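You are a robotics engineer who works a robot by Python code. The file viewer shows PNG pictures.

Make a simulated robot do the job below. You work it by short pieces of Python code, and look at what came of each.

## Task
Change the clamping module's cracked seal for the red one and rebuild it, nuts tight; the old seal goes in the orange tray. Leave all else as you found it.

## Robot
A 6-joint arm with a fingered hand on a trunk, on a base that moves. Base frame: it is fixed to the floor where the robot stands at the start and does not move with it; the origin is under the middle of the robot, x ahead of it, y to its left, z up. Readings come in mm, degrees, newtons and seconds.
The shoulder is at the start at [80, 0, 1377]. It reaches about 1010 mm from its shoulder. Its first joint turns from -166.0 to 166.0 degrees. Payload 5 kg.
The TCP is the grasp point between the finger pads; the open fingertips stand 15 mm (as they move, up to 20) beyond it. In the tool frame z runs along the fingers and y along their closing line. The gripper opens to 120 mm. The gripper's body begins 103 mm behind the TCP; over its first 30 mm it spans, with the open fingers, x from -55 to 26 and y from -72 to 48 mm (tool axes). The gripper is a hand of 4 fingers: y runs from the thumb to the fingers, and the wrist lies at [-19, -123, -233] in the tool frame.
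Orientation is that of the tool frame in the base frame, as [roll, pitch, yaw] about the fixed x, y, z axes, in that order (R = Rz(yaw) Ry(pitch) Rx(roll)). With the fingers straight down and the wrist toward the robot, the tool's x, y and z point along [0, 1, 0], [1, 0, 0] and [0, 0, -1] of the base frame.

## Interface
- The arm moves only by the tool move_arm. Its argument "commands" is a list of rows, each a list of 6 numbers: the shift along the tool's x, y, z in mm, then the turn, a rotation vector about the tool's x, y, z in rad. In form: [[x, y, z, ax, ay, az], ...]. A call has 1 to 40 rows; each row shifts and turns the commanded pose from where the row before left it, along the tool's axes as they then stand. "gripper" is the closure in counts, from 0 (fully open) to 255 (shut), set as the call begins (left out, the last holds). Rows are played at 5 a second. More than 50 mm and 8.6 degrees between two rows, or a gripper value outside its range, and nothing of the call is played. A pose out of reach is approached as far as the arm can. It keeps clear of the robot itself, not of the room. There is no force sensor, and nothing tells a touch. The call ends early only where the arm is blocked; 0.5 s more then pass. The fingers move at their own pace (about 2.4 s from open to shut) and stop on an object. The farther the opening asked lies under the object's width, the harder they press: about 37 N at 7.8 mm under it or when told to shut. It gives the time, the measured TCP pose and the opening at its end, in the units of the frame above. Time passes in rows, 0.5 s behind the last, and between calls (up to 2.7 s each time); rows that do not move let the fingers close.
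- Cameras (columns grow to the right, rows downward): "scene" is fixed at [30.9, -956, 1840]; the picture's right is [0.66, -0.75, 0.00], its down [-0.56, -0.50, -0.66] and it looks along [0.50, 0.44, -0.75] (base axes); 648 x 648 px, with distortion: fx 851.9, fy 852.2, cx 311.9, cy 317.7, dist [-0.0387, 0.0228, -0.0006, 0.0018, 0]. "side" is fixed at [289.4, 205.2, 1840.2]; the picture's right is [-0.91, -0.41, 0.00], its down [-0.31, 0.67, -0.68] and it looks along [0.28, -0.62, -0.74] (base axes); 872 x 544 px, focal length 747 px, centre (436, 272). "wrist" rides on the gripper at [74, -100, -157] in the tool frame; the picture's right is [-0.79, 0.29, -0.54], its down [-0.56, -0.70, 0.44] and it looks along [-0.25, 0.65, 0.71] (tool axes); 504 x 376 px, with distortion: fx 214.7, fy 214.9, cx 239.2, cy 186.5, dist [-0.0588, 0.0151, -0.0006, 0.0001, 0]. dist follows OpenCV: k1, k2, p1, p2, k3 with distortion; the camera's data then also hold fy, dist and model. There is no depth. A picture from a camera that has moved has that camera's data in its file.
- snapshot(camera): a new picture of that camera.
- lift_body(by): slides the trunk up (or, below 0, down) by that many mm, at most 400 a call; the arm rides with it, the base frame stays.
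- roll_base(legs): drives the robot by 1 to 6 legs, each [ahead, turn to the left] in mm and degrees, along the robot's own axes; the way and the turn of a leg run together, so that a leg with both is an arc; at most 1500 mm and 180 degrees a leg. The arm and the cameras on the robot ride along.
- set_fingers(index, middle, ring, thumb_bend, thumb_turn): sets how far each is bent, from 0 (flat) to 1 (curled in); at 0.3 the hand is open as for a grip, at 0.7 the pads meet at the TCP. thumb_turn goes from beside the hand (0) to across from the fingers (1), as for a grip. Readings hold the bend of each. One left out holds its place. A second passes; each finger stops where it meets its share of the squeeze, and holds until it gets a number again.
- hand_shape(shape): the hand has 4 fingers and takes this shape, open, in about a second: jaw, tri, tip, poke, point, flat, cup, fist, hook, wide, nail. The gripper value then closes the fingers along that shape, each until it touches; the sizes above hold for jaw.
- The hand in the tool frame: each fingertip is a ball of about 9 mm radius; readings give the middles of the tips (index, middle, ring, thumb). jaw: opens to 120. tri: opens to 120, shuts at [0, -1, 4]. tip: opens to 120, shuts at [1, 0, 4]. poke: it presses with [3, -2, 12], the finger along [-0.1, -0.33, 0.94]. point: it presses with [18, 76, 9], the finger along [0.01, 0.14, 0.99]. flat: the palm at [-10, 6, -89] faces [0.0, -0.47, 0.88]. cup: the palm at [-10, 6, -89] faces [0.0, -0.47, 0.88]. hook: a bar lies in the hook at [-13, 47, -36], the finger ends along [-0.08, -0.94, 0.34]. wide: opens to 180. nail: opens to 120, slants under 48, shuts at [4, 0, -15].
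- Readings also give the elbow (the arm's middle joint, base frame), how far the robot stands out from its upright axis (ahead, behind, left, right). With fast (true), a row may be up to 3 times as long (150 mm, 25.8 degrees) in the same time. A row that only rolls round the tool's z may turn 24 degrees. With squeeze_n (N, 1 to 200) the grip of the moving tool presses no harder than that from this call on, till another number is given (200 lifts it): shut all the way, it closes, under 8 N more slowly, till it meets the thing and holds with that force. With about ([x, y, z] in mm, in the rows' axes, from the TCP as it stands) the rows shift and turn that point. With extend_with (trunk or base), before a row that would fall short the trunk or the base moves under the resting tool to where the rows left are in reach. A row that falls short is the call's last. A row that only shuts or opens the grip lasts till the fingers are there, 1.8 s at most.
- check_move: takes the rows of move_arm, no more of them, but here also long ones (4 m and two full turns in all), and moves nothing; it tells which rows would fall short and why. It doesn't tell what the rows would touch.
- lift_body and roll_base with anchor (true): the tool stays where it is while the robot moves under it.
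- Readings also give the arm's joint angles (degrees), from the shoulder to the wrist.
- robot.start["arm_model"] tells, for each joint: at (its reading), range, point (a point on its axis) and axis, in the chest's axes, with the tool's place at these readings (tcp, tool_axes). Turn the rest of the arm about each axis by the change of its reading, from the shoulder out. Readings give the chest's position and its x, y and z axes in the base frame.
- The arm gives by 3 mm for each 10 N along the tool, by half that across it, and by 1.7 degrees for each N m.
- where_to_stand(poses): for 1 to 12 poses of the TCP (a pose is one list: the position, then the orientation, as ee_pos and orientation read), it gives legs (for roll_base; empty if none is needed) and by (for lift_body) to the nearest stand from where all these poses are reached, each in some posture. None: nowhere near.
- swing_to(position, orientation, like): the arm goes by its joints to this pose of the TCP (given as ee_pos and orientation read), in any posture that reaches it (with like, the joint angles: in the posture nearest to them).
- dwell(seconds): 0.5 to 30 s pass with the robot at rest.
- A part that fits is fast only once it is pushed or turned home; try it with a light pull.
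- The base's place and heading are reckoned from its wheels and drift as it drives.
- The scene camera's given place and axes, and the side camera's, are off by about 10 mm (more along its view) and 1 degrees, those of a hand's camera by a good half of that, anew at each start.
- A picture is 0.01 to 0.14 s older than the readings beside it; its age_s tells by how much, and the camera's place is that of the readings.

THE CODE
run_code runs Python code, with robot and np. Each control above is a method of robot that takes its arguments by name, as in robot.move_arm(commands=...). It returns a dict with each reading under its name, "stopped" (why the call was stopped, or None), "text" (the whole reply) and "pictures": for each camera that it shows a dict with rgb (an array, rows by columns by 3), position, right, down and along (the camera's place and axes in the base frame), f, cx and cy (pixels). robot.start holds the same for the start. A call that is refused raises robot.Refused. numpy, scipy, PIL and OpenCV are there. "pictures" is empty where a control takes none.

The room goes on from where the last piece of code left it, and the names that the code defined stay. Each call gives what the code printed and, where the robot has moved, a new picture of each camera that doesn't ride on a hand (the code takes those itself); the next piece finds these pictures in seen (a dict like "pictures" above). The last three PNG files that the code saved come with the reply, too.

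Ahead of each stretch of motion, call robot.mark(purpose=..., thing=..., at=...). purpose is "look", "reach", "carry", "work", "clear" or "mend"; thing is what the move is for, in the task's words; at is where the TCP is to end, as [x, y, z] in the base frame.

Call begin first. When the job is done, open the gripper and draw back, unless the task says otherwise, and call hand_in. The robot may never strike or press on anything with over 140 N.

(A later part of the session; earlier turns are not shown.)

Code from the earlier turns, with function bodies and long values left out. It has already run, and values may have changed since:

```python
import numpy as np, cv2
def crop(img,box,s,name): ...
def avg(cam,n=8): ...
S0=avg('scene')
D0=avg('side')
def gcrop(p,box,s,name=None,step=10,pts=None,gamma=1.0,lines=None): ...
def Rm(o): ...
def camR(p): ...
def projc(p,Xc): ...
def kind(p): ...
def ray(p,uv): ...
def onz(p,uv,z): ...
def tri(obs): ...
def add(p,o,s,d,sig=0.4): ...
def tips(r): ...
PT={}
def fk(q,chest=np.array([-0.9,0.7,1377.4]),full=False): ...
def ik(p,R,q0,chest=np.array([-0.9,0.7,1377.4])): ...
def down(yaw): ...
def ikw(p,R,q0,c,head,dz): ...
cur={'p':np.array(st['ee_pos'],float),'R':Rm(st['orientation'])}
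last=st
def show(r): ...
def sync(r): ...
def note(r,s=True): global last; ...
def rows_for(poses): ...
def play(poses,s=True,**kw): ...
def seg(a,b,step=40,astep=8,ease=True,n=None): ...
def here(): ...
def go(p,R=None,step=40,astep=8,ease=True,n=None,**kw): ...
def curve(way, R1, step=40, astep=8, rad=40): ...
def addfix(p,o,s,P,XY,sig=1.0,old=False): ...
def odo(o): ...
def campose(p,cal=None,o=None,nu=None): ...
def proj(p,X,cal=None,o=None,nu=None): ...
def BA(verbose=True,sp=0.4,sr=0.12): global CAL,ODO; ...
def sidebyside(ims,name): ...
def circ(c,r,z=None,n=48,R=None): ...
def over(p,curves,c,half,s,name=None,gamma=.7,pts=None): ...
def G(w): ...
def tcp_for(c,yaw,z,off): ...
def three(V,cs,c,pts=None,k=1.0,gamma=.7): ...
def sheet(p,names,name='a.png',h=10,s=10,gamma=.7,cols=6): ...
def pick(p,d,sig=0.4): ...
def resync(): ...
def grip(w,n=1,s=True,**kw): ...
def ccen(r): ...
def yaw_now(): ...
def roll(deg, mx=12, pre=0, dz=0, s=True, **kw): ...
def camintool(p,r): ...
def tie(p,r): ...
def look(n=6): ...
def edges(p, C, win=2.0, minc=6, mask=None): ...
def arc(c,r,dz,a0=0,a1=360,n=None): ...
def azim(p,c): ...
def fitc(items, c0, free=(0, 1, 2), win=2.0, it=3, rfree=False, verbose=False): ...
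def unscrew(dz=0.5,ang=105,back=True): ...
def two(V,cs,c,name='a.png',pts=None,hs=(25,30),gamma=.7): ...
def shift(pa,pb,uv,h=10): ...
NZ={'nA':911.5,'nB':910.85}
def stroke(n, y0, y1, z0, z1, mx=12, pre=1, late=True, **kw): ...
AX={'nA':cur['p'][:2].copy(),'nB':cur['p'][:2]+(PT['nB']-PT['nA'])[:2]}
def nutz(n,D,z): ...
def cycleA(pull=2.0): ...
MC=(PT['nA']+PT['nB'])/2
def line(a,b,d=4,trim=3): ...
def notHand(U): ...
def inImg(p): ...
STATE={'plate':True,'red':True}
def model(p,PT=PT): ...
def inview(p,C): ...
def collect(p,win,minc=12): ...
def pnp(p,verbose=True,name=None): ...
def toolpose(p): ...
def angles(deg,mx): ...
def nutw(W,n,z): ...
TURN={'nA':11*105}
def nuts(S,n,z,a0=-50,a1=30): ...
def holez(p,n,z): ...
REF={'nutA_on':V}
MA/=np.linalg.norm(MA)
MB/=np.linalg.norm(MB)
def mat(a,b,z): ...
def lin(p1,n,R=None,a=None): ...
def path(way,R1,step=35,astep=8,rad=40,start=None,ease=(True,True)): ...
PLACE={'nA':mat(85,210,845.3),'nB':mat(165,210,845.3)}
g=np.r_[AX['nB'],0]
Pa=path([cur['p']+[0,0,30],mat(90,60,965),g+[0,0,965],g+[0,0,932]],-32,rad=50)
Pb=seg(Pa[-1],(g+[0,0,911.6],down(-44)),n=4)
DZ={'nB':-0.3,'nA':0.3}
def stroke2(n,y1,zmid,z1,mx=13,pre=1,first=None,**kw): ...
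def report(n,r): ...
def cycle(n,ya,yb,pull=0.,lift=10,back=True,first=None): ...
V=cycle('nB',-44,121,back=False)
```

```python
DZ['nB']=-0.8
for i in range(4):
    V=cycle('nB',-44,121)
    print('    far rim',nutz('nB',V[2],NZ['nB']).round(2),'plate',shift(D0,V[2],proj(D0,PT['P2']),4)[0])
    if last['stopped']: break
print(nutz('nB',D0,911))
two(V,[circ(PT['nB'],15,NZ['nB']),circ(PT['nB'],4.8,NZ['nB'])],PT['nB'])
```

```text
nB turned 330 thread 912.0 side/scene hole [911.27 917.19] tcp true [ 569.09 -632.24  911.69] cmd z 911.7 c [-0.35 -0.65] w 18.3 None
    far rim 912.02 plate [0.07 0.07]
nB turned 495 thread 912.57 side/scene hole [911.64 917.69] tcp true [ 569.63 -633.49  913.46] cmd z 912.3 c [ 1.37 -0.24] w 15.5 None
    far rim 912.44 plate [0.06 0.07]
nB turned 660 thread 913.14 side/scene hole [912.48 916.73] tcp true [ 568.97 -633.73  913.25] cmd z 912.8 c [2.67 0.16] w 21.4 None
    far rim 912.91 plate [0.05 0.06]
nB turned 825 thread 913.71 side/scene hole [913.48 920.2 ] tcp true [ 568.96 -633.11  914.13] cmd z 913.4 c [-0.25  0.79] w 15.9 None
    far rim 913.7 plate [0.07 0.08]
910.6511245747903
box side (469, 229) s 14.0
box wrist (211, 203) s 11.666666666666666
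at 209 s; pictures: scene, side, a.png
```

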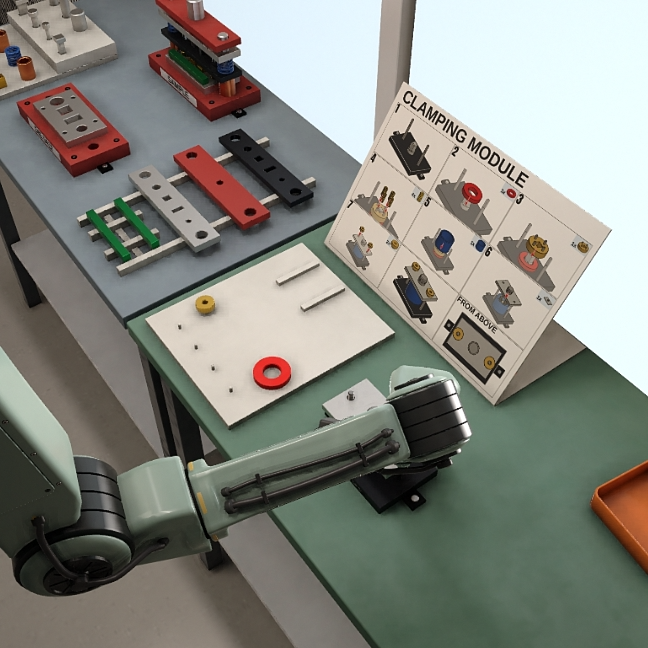

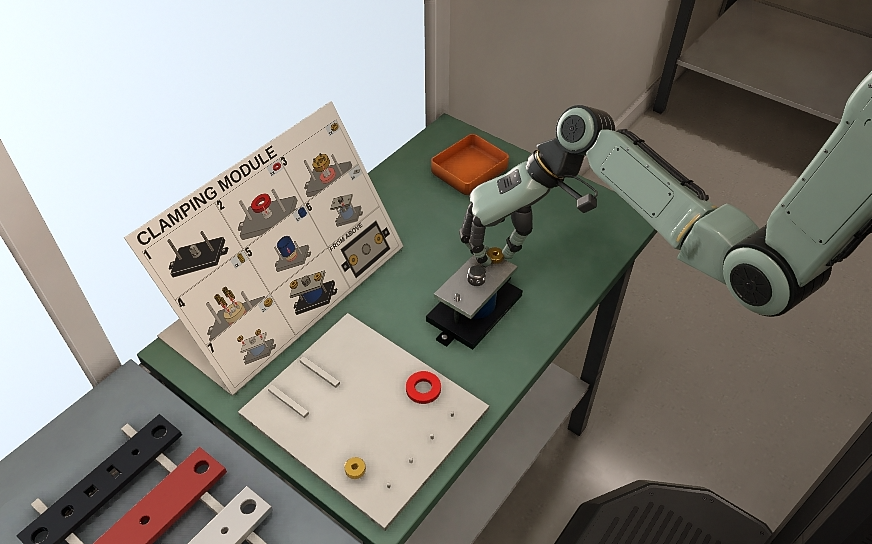

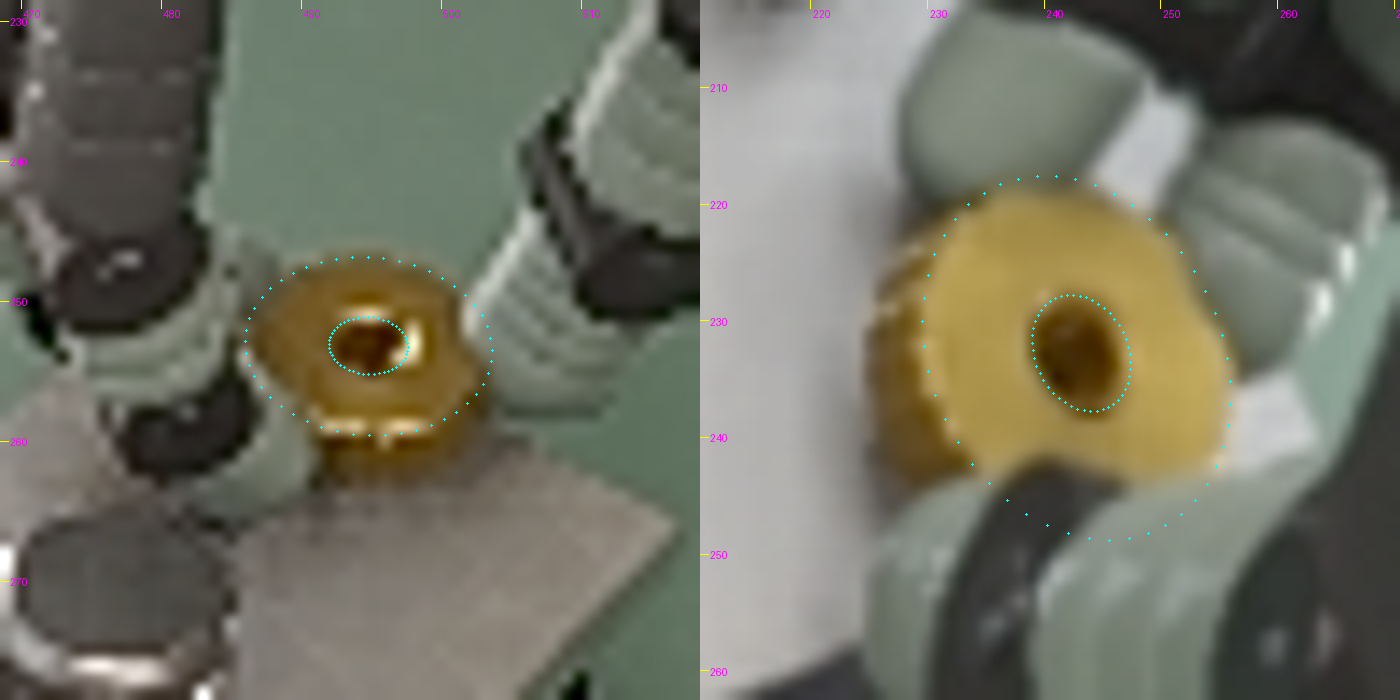

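```python
for i in range(3):
    V=cycle('nB',-44,121,lift=8)
    print('    far rim',nutz('nB',V[2],NZ['nB']).round(2))
    if last['stopped']: break
n='nB';z=NZ[n]+DZ[n]+0.5
stroke2(n,-44,z+7,z,mx=20,gripper=G(35))
Vo=look(3);print('open',holez(Vo[2],n,NZ[n]),nutz('nB',Vo[2],NZ['nB']))
g=np.r_[AX[n],0];ys=[-40.5,-32.3,-20,-7,6,19,32,45,58,66,74,81,87,90];zs=[0,.2]+[.2]*7+[.8,2,3.5,5,6]
r=play([here()]+[(g+[0,0,z+dz],down(y)) for y,dz in zip(ys,zs)],gripper=G(10),squeeze_n=20);cur['yaw']=90;TURN[n]+=134
V=look(4);pnp(V[0]);print(toolpose(V[0])[0],ccen(r),holez(V[2],n,NZ[n]+4),z+6)
two(V,[circ(PT['nB'],15,NZ['nB']+5.5),circ(PT['nB'],4.8,NZ['nB']+5.5)],PT['nB'])
```

```text
nB turned 990 thread 914.29 side/scene hole [913.75 919.84] tcp true [ 569.05 -632.58  914.53] cmd z 914.0 c [-0.14  0.53] w 17.1 None
    far rim 914.4
nB turned 1155 thread 914.86 side/scene hole [914.2  919.17] tcp true [ 568.95 -633.25  915.33] cmd z 914.6 c [0.62 1.05] w 18.4 None
    far rim 914.83
nB turned 1320 thread 915.43 side/scene hole [914.99 918.03] tcp true [ 568.81 -633.25  915.3 ] cmd z 915.1 c [-0.1   1.04] w 22.3 None
    far rim 915.19
open 915.3224843700604 914.9604328718821
t 244.1 pos [570.7, -630.9, 922.7] ori [-179.9, 0.3, 89.9] w 18.7 stop None
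   tips [[11.2, 17.6, 4.5], [-12.0, 17.8, 4.6], [-33.1, -4.8, -78.0], [-1.1, -21.3, 3.0]] bend [0.64, 0.64, 1.0, 0.62, 1.0]
   q [9.9, -4.3, 0.0, 102.6, 14.2, -64.0, -24.2] chest [43.5, -501.8, 1553.3] cmd-meas [-0.3 -1.  -1.6] [ 0.3 -0.1  0.1]
pnp [-1.53 -0.72 -2.52  0.1  -0.18 -0.35] sd [0.16 0.21 0.37 0.06 0.06 0.05] n 303 mad 0.22 
[ 569.09 -631.71  920.2 ] (array([-0.55, -0.08]), np.float64(21.228766895253948)) 920.7950358926254 921.1333333333331
box side (469, 229) s 14.0
box wrist (208, 205) s 11.666666666666666
at 244 s; pictures: scene, side, a.png
```

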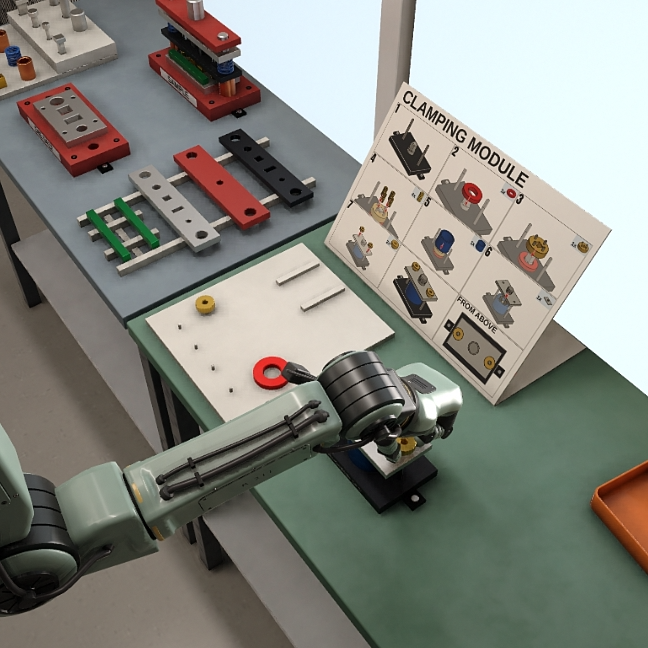

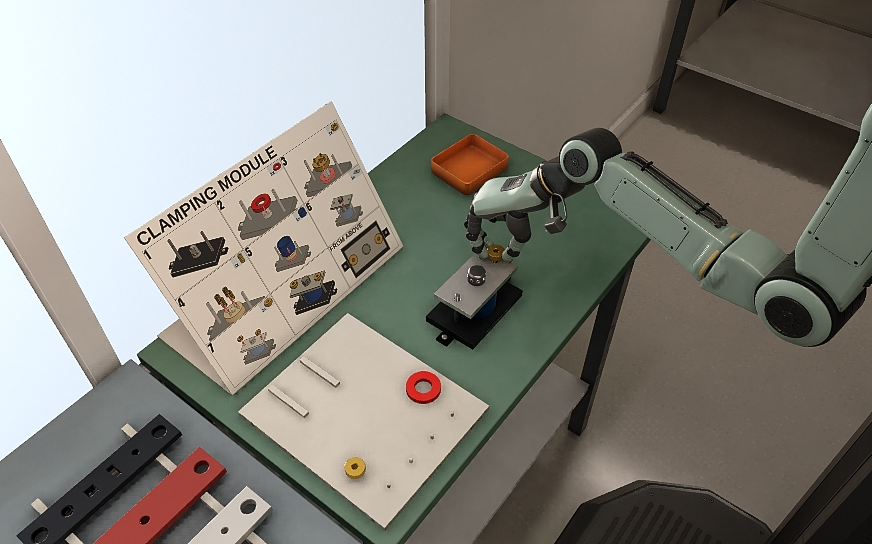

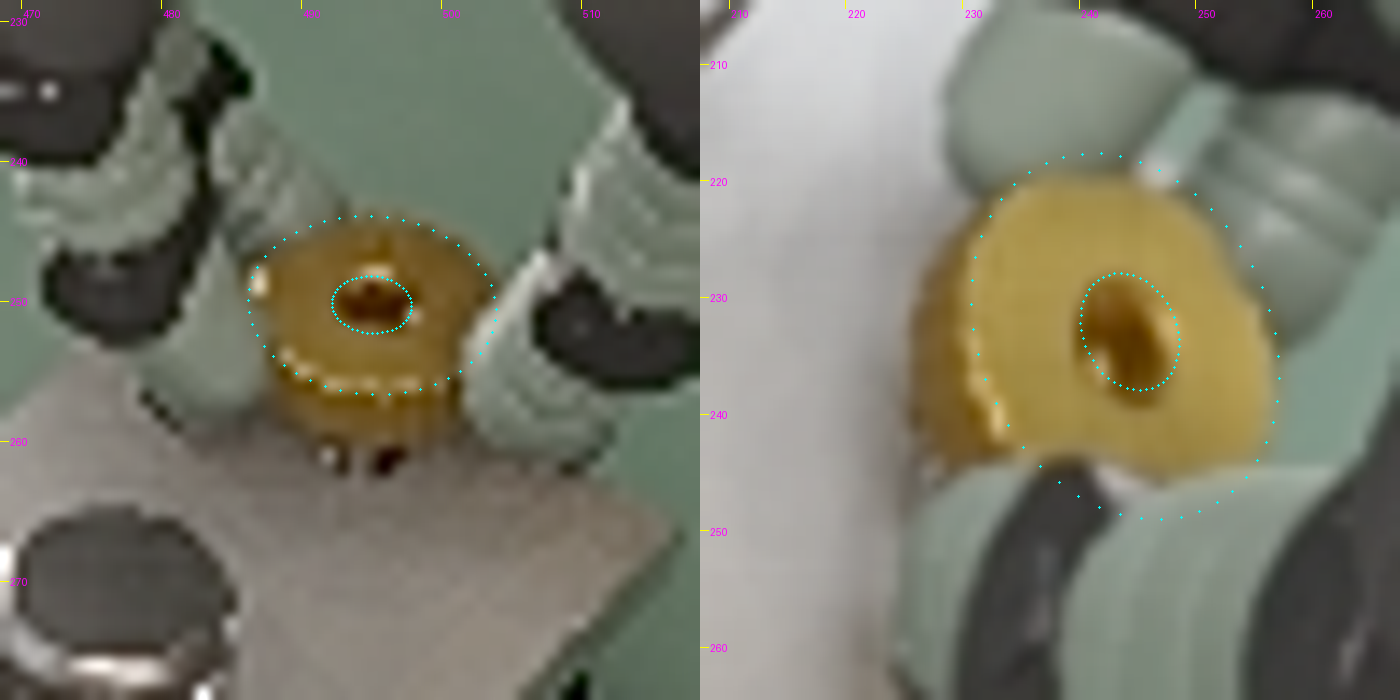

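```python
REF['nutB_on']=V
PLACE['nB']=mat(168,210,845.4)
robot.mark(purpose='carry',thing='far nut of the clamping module',at=PLACE['nB'].tolist())
p=cur['p'].copy();q=PLACE['nB']
P1_=lin(p+[0,0,8],2)
P2_=path([p+[0,0,50],p+[30,130,50],q+[0,0,60],q+[0,0,5]],None,rad=30,start=P1_[-1])
r=play(P1_+P2_+lin(q,2,a=P2_[-1]))
Vh=look(3);pnp(Vh[0]);print(toolpose(Vh[0])[0])
c=fitc([(Vh[0],15,0,-50,20),(Vh[0],15,0,120,220),(Vh[1],15,0,100,260),(Vh[2],15,0,100,260)],cur['p'],verbose=True)
if c[2]<847.3:
    robot.mark(purpose='clear',thing='far nut of the clamping module',at=(q+[0,0,40]).tolist())
    r=grip(38)
    V=look(4);pnp(V[0]);REF['nutB_mat']=V;print(toolpose(V[0])[0])
    c=fitc([(V[0],15,0,-50,60),(V[0],15,0,100,240),(V[1],15,0,100,260),(V[2],15,0,100,260)],c,verbose=True);PLACE['nB_seen']=c
sidebyside([over(p,[circ(c,15),circ(c,4.8)],c,h,240/h) for p,h in zip(V,(30,20,20))],'a.png')
gcrop(V[1],(315,370,440,490),9,'b.png');gcrop(V[2],(425,235,525,330),11,'c.png')
```

```text
t 249.2 pos [693.7, -232.3, 847.7] ori [180.0, 0.2, 89.8] w 18.8 stop None
   tips [[11.2, 17.6, 4.5], [-11.8, 17.2, 4.3], [-33.1, -4.8, -78.0], [-0.3, -21.1, 3.5]] bend [0.64, 0.65, 1.0, 0.62, 1.0]
   q [-42.9, 23.8, 0.0, 52.8, -25.5, -46.7, 43.7] chest [44.0, -501.2, 1553.3] cmd-meas [-2.5 -1.1 -2.3] [ 0.2 -0.   0.2]
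pnp [ 0.09 -1.16 -2.72 -0.03 -0.1  -0.02] sd [1.   0.28 0.54 0.11 0.07 0.04] n 132 mad 0.12 
[ 693.77 -233.46  845.01]
fit [ 692.62 -233.44  846.66] dr 0.0 n 67 mad 0.27
t 251.5 pos [693.4, -232.1, 847.6] ori [180.0, 0.2, 89.8] w 37.7 stop None
   tips [[12.2, 28.5, 5.4], [-11.3, 29.1, 5.4], [-32.8, -7.9, -66.0], [-0.3, -29.4, 3.0]] bend [0.57, 0.56, 0.95, 0.58, 1.0]
   q [-42.9, 23.8, 0.0, 52.8, -25.5, -46.7, 43.7] chest [43.9, -501.2, 1553.2] cmd-meas [-2.2 -1.3 -2.2] [ 0.2 -0.   0.2]
pnp [ 0.86 -1.07 -3.6   0.03 -0.27  0.02] sd [1.02 0.28 0.55 0.11 0.07 0.04] n 130 mad 0.12 
[ 694.23 -233.17  844.05]
fit [ 697.55 -233.13  846.2 ] dr 0.0 n 82 mad 0.17
box wrist (215, 200) s 8.0
box scene (230, 259) s 12.0
box side (292, 413) s 12.0
at 252 s; pictures: scene, side, a.png, b.png, c.png
```

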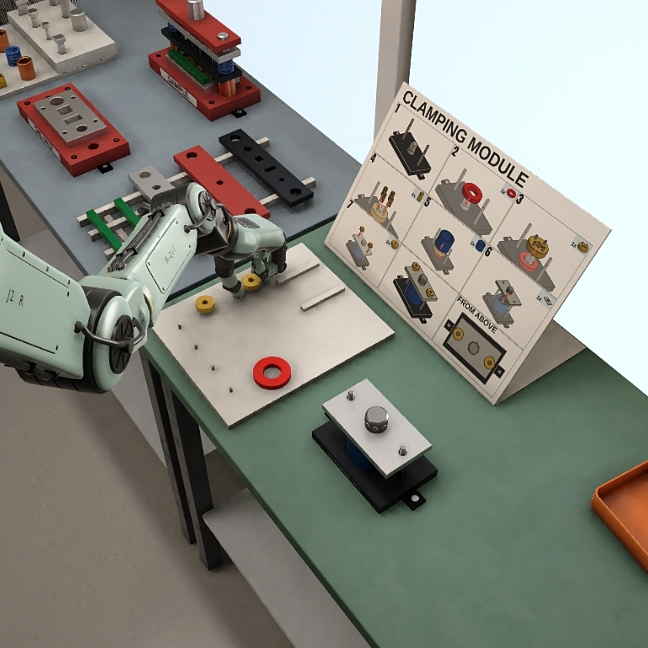

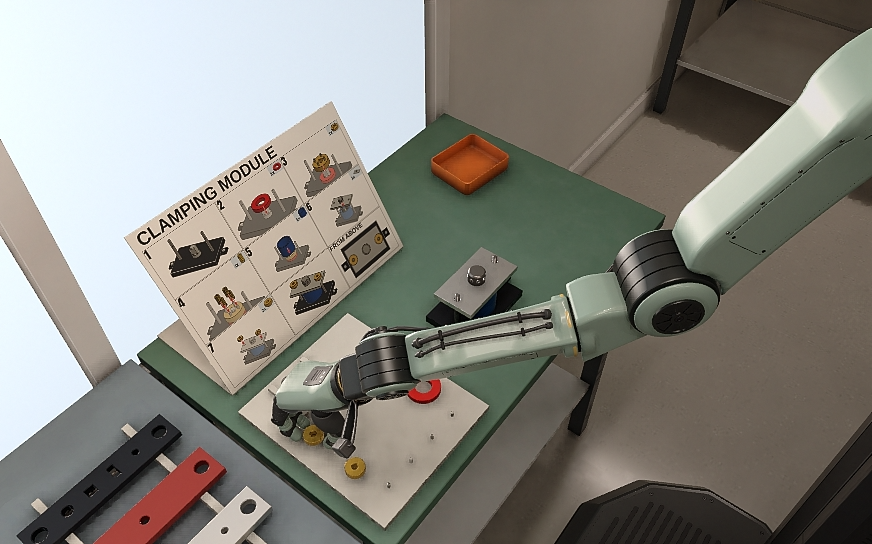

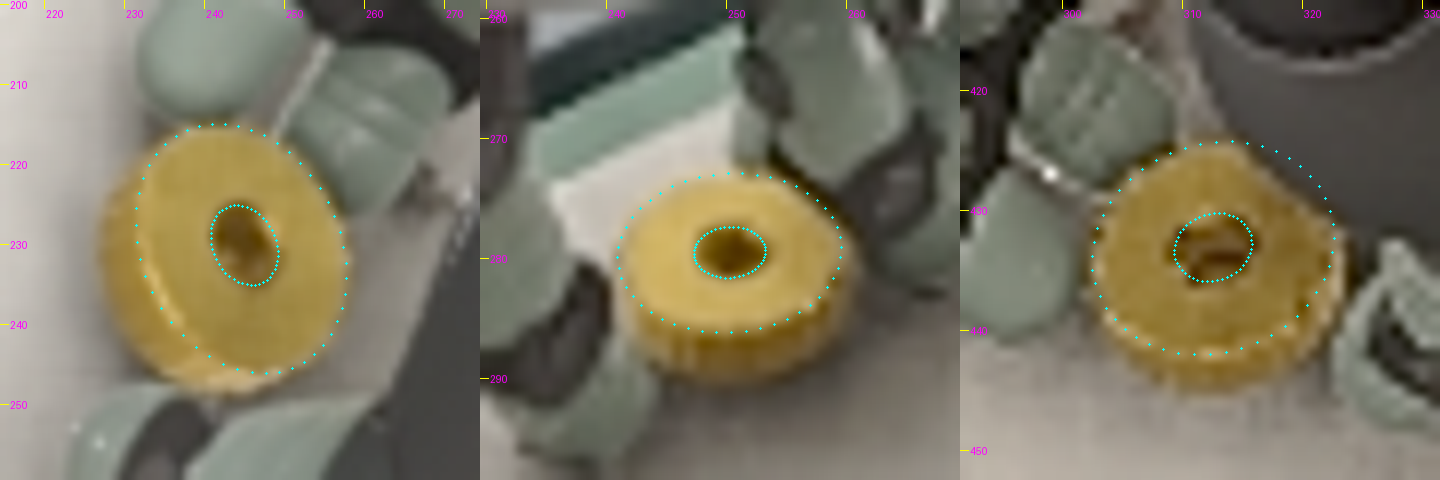

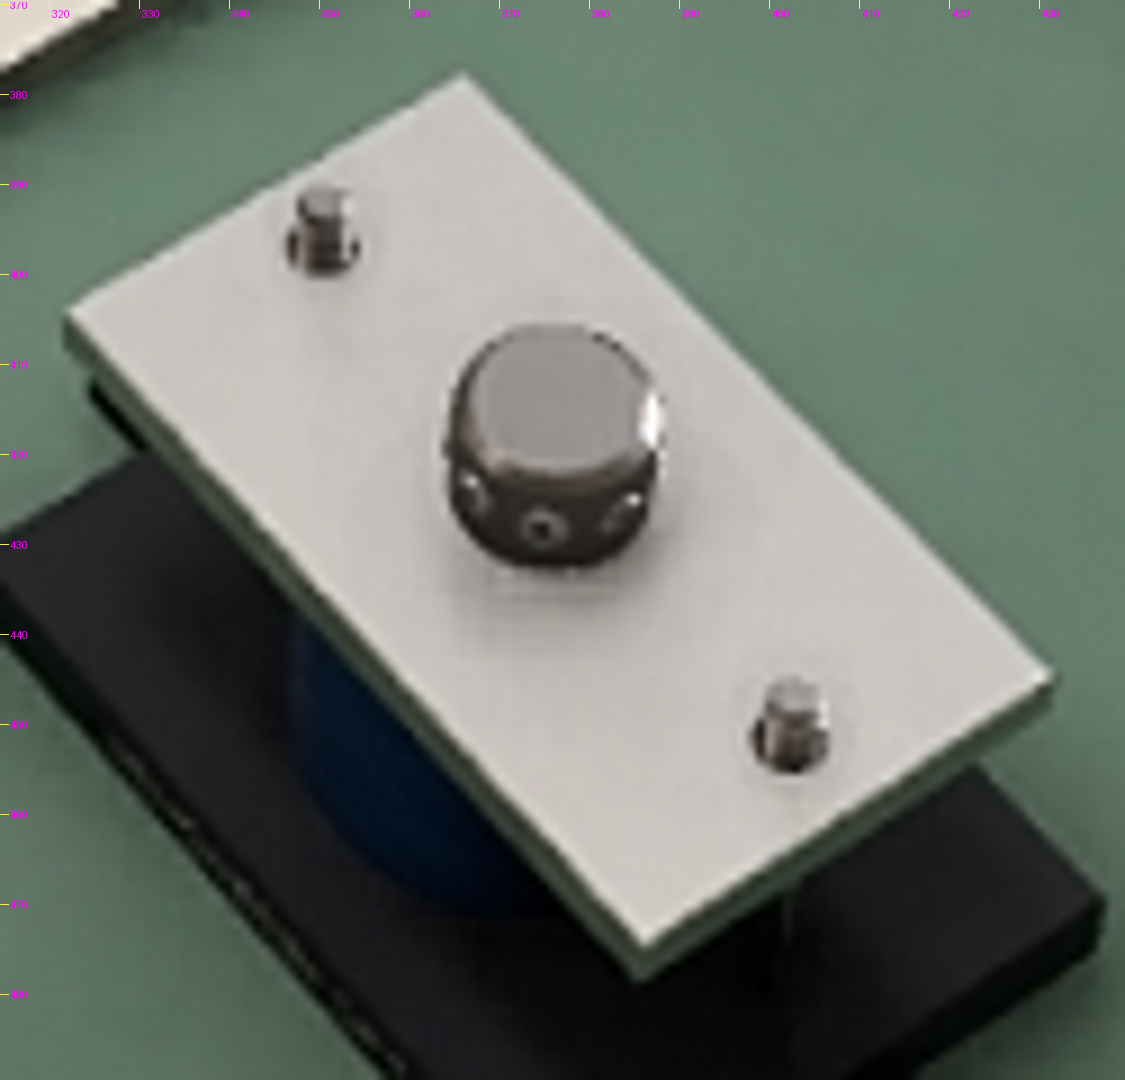

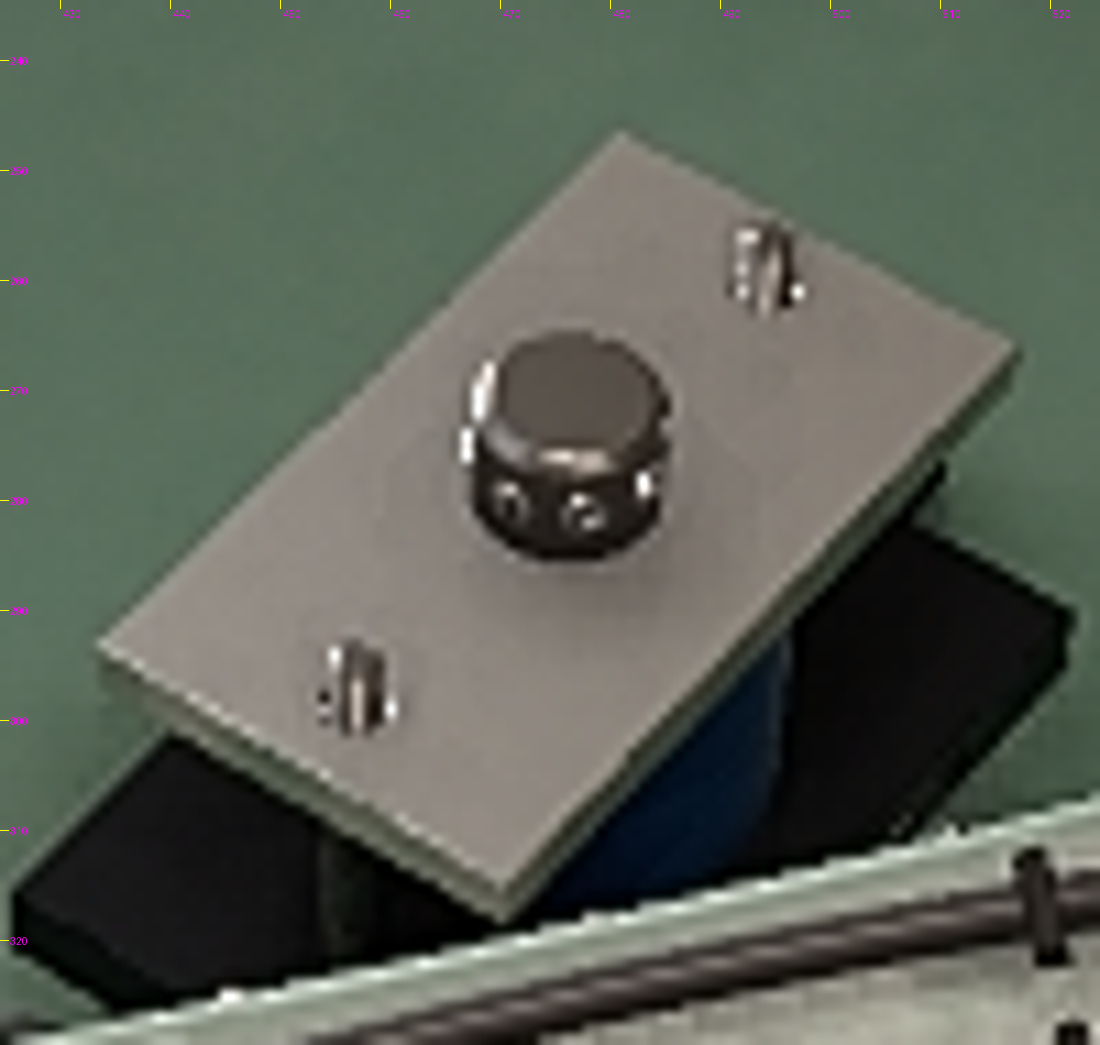

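```python
for nm,obs in dict(r1a=((707,257),(394,537)),r1b=((722,268),(372,558)),r2a=((829,385),(549,387)),r2b=((846,397),(530,406)),r1c=((923,168),(191,420)),r2c=((1050,290),(350,276))).items():
    a=np.array(obs[0])/5-.5+[135,230];b=np.array(obs[1])/5-.5+[230,305]
    X=onz(S0,a,835.9);Y=onz(D0,b,835.9);print(nm,[(round((Z-PT['M3'])@MA,1),round((Z-PT['M3'])@MB,1)) for Z in (X,Y)])
print(tri([(S0,np.array((722,268))/5-.5+[135,230]),(D0,np.array((394,537))/5-.5+[230,305])]),tri([(S0,np.array((846,397))/5-.5+[135,230]),(D0,np.array((549,387))/5-.5+[230,305])]))
YM=77.67
robot.mark(purpose='reach',thing='top plate of the clamping module',at=[582,-580,912])
k=np.array([MC[0],MC[1],0])+[-0.2,0.3,0];p=cur['p'].copy()
Pa=path([p+[0,0,50],mat(150,60,960),k+[0,0,965],k+[0,0,911.5]],YM,rad=35)
r=play(Pa);cur['yaw']=YM
V=look(4);pnp(V[0],2);print(toolpose(V[0])[0]);REF['plate_open']=V
kc=np.r_[MC[:2],918.3]
three(V,[circ(kc,12),circ(kc,15,894.8)],kc,pts=tips(last),k=1)
```

```text
r1a [(np.float64(211.0), np.float64(193.5)), (np.float64(210.4), np.float64(185.6))]
r1b [(np.float64(212.2), np.float64(186.6)), (np.float64(210.5), np.float64(195.1))]
r2a [(np.float64(210.7), np.float64(124.0)), (np.float64(210.6), np.float64(115.6))]
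r2b [(np.float64(212.1), np.float64(116.6)), (np.float64(210.5), np.float64(124.6))]
r1c [(np.float64(292.2), np.float64(186.0)), (np.float64(291.3), np.float64(194.8))]
r2c [(np.float64(292.5), np.float64(116.6)), (np.float64(291.4), np.float64(124.1))]
[ 727.88 -266.6   836.54] [ 712.1  -334.72  836.69]
t 255.7 pos [582.4, -577.8, 911.8] ori [-179.8, 0.3, 77.5] w 38.1 stop None
   tips [[12.2, 28.1, 5.6], [-11.9, 27.5, 4.8], [-33.3, -8.4, -65.1], [0.1, -29.9, 4.5]] bend [0.57, 0.57, 0.95, 0.58, 1.0]
   q [-3.4, -5.6, 0.0, 102.4, -2.8, -60.1, 4.2] chest [44.3, -501.2, 1553.2] cmd-meas [-0.7 -1.6 -0.3] [ 0.2 -0.3  0.2]
pnp [-0.5  -0.82 -0.56  0.1  -0.05  0.1 ] sd [0.12 0.15 0.35 0.06 0.06 0.04] n 268 mad 0.11 {'M3': (63, -0.01), 'M4': (54, -0.0), 'B2b': (37, 0.1), 'B3': (4, 0.21), 'B4': (5, 0.02), 'P1': (19, 0.39), 'P2': (15, -0.57), 'P4': (10, -0.15), 'SHr': (24, 0.07), 'SHt': (5, -0.09), 'red': (13, 0.17), 'redi': (19, 0.23)}
[ 581.91 -578.62  911.22]
box scene (326, 363) s 10.0
box side (436, 230) s 12.5
box wrist (186, 170) s 8.0
at 256 s; pictures: scene, side, a.png, b.png, c.png
```

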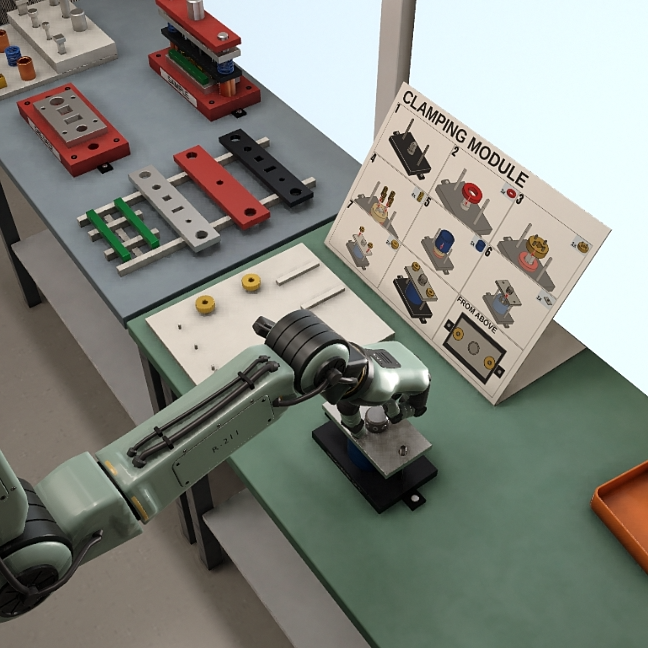

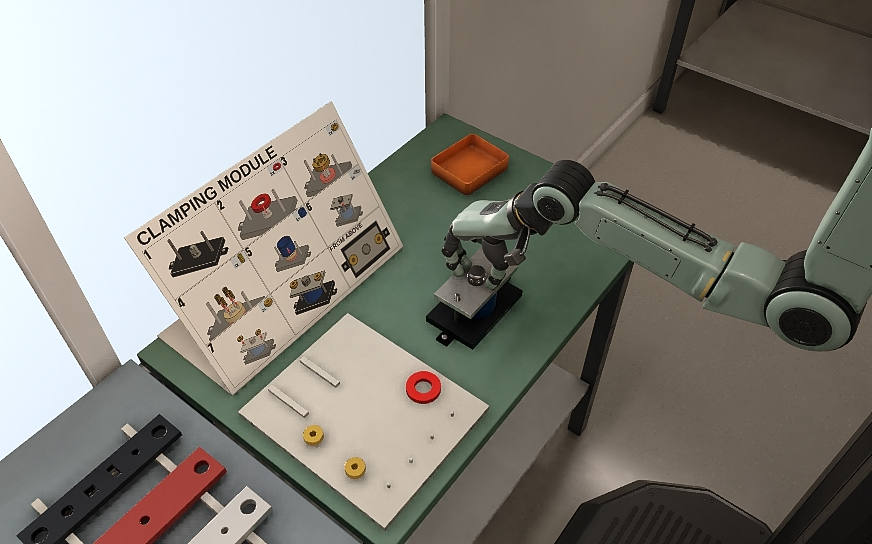

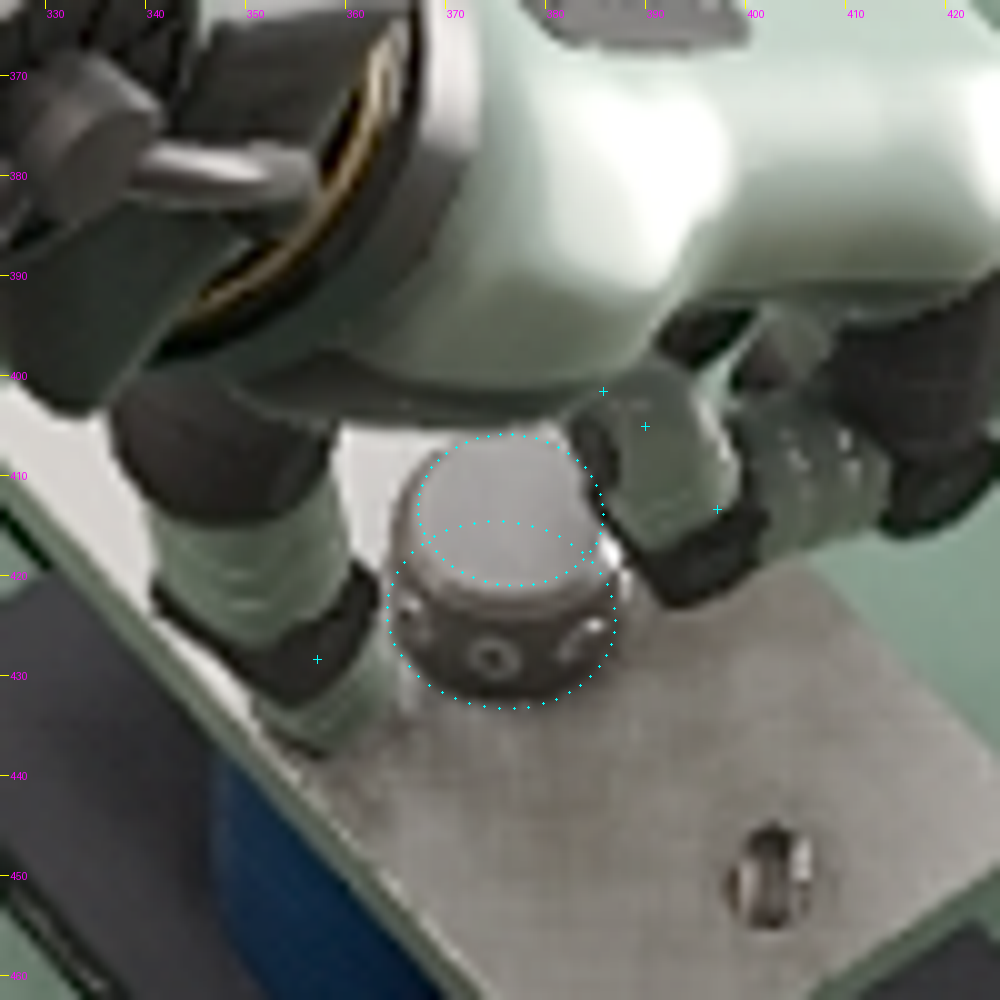

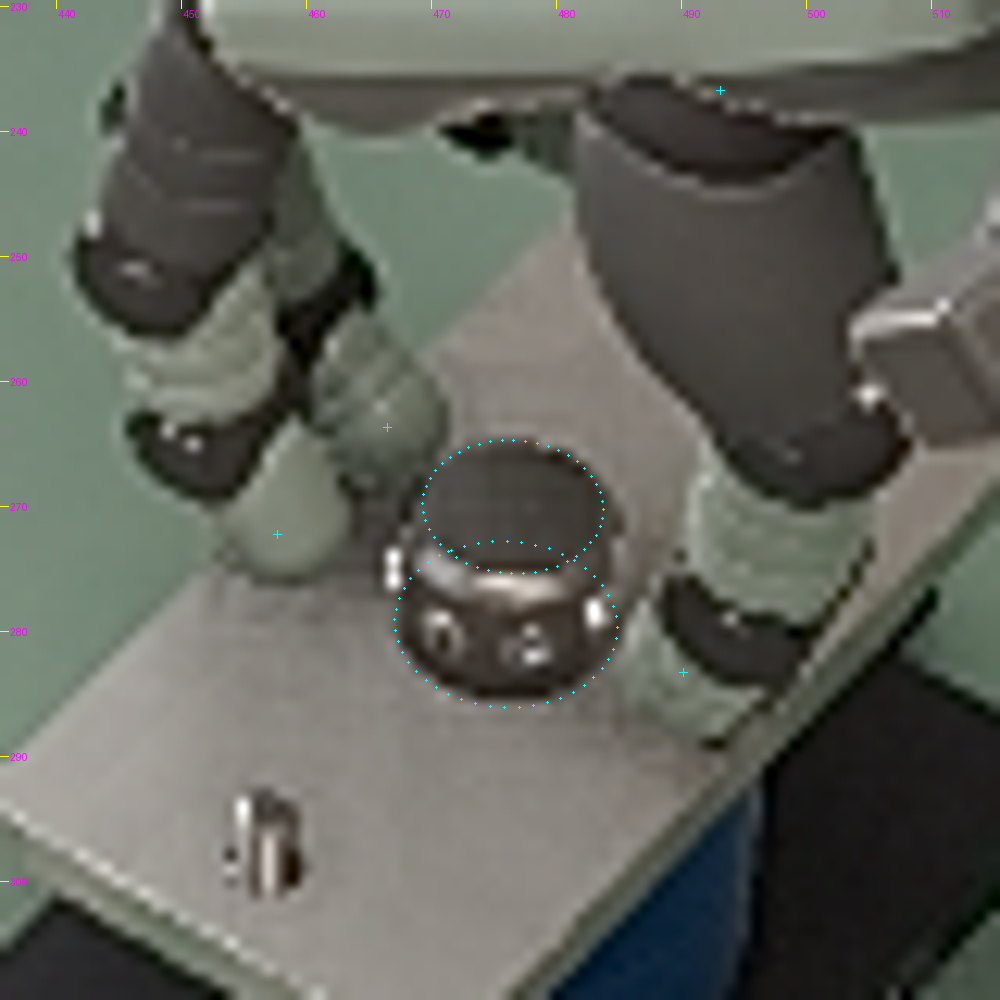

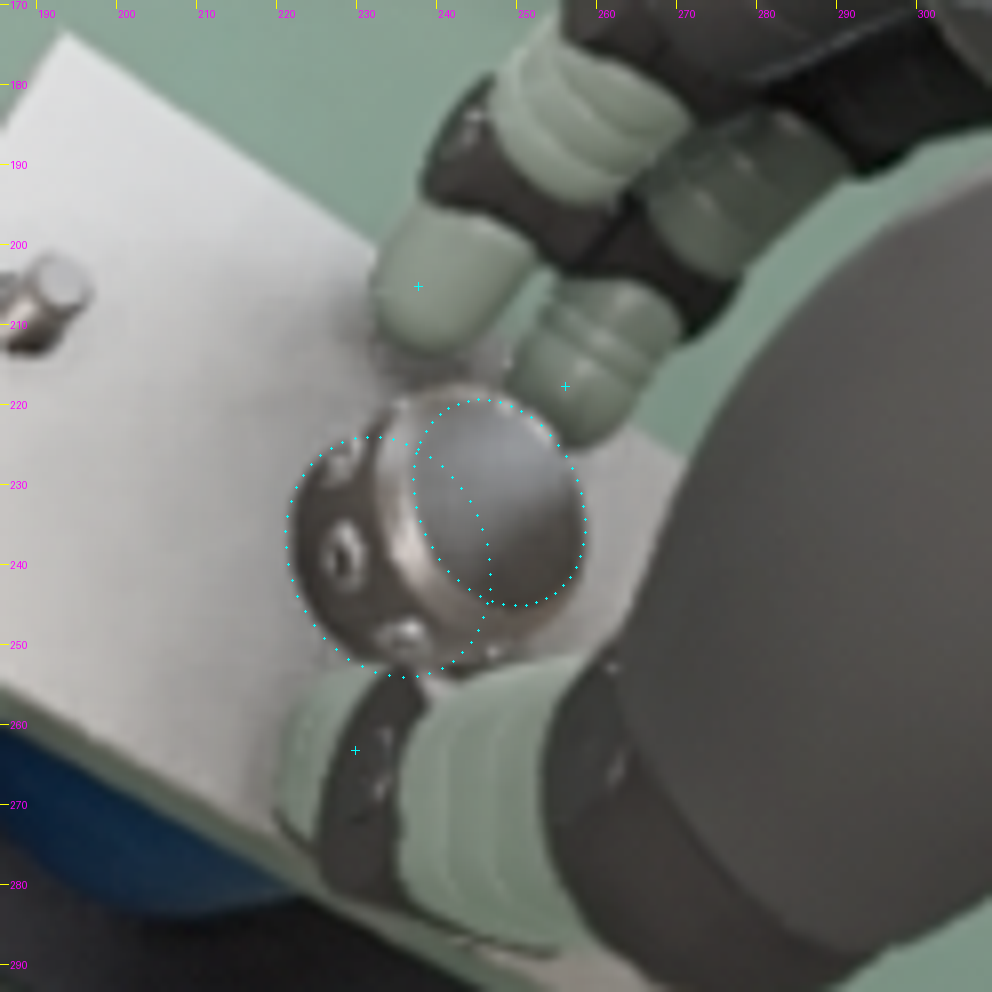

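```python
p=cur['p']+[0,-0.8,0]
r=play([(p,cur['R'])]*2,gripper=G(8),squeeze_n=28);print(ccen(r))
V=look(4);pnp(V[0]);print(toolpose(V[0])[0]);REF['plate_on']=V
robot.mark(purpose='carry',thing='top plate of the clamping module',at=mat(251,155,861).tolist())
r=play([(p+[0,0,dz],cur['R']) for dz in (2,6,11,17,24,31,36)]);print(ccen(r))
STATE['plate']=False
V=look(4);pnp(V[0]);print(toolpose(V[0])[0]);REF['plate_up']=V
def plate_curves(c,yaw,R=None):
    Rz=Rm([0,0,yaw]) if R is None else R;Q=[np.array(c)+Rz@[u*68.1,v*38.4,0] for u,v in ((1,-1),(1,1),(-1,1),(-1,-1))]
    return [line(Q[i],Q[(i+1)%4],3) for i in range(4)]
three(V,plate_curves(np.r_[MC[:2],930.8],YM),np.r_[MC[:2],915],k=1.6)
```

```text
t 257.2 pos [581.5, -579.2, 912.1] ori [-179.9, 0.3, 77.6] w 18.7 stop None
   tips [[11.0, 18.9, 4.5], [-12.2, 17.9, 4.4], [-33.0, -8.6, -72.7], [-1.7, -20.9, 2.8]] bend [0.63, 0.64, 0.99, 0.63, 1.0]
   q [-3.2, -5.7, 0.0, 102.4, -2.6, -60.0, 3.8] chest [44.1, -500.9, 1553.2] cmd-meas [ 0.2 -1.  -0.6] [ 0.3 -0.2  0.1]
(array([0.17, 0.43]), np.float64(21.410291919819855))
pnp [-0.29 -0.15 -1.71  0.1  -0.06  0.07] sd [0.12 0.16 0.27 0.07 0.05 0.05] n 267 mad 0.11 
[ 581.22 -579.35  910.38]
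t 259.0 pos [581.0, -579.1, 948.9] ori [-179.8, 0.3, 77.5] w 17.9 stop None
   tips [[11.0, 18.9, 4.5], [-11.3, 17.3, 5.6], [-32.5, -5.1, -77.5], [-0.7, -19.8, 2.8]] bend [0.63, 0.64, 1.0, 0.63, 1.0]
   q [-3.1, -5.5, 0.0, 108.4, -2.5, -66.2, 3.5] chest [44.6, -501.6, 1553.5] cmd-meas [ 0.7 -1.1 -1.4] [ 0.2 -0.3  0.2]
(array([1.09, 0.78]), np.float64(20.65451977594304))
pnp [ 0.35 -1.27 -2.05 -0.06 -0.19  0.03] sd [0.12 0.2  0.37 0.07 0.07 0.05] n 249 mad 0.11 
[ 581.33 -580.35  946.9 ]
box scene (296, 334) s 6.25
box side (412, 207) s 7.8125
box wrist (125, 141) s 5.0
at 259 s; pictures: scene, side, a.png, b.png, c.png
```

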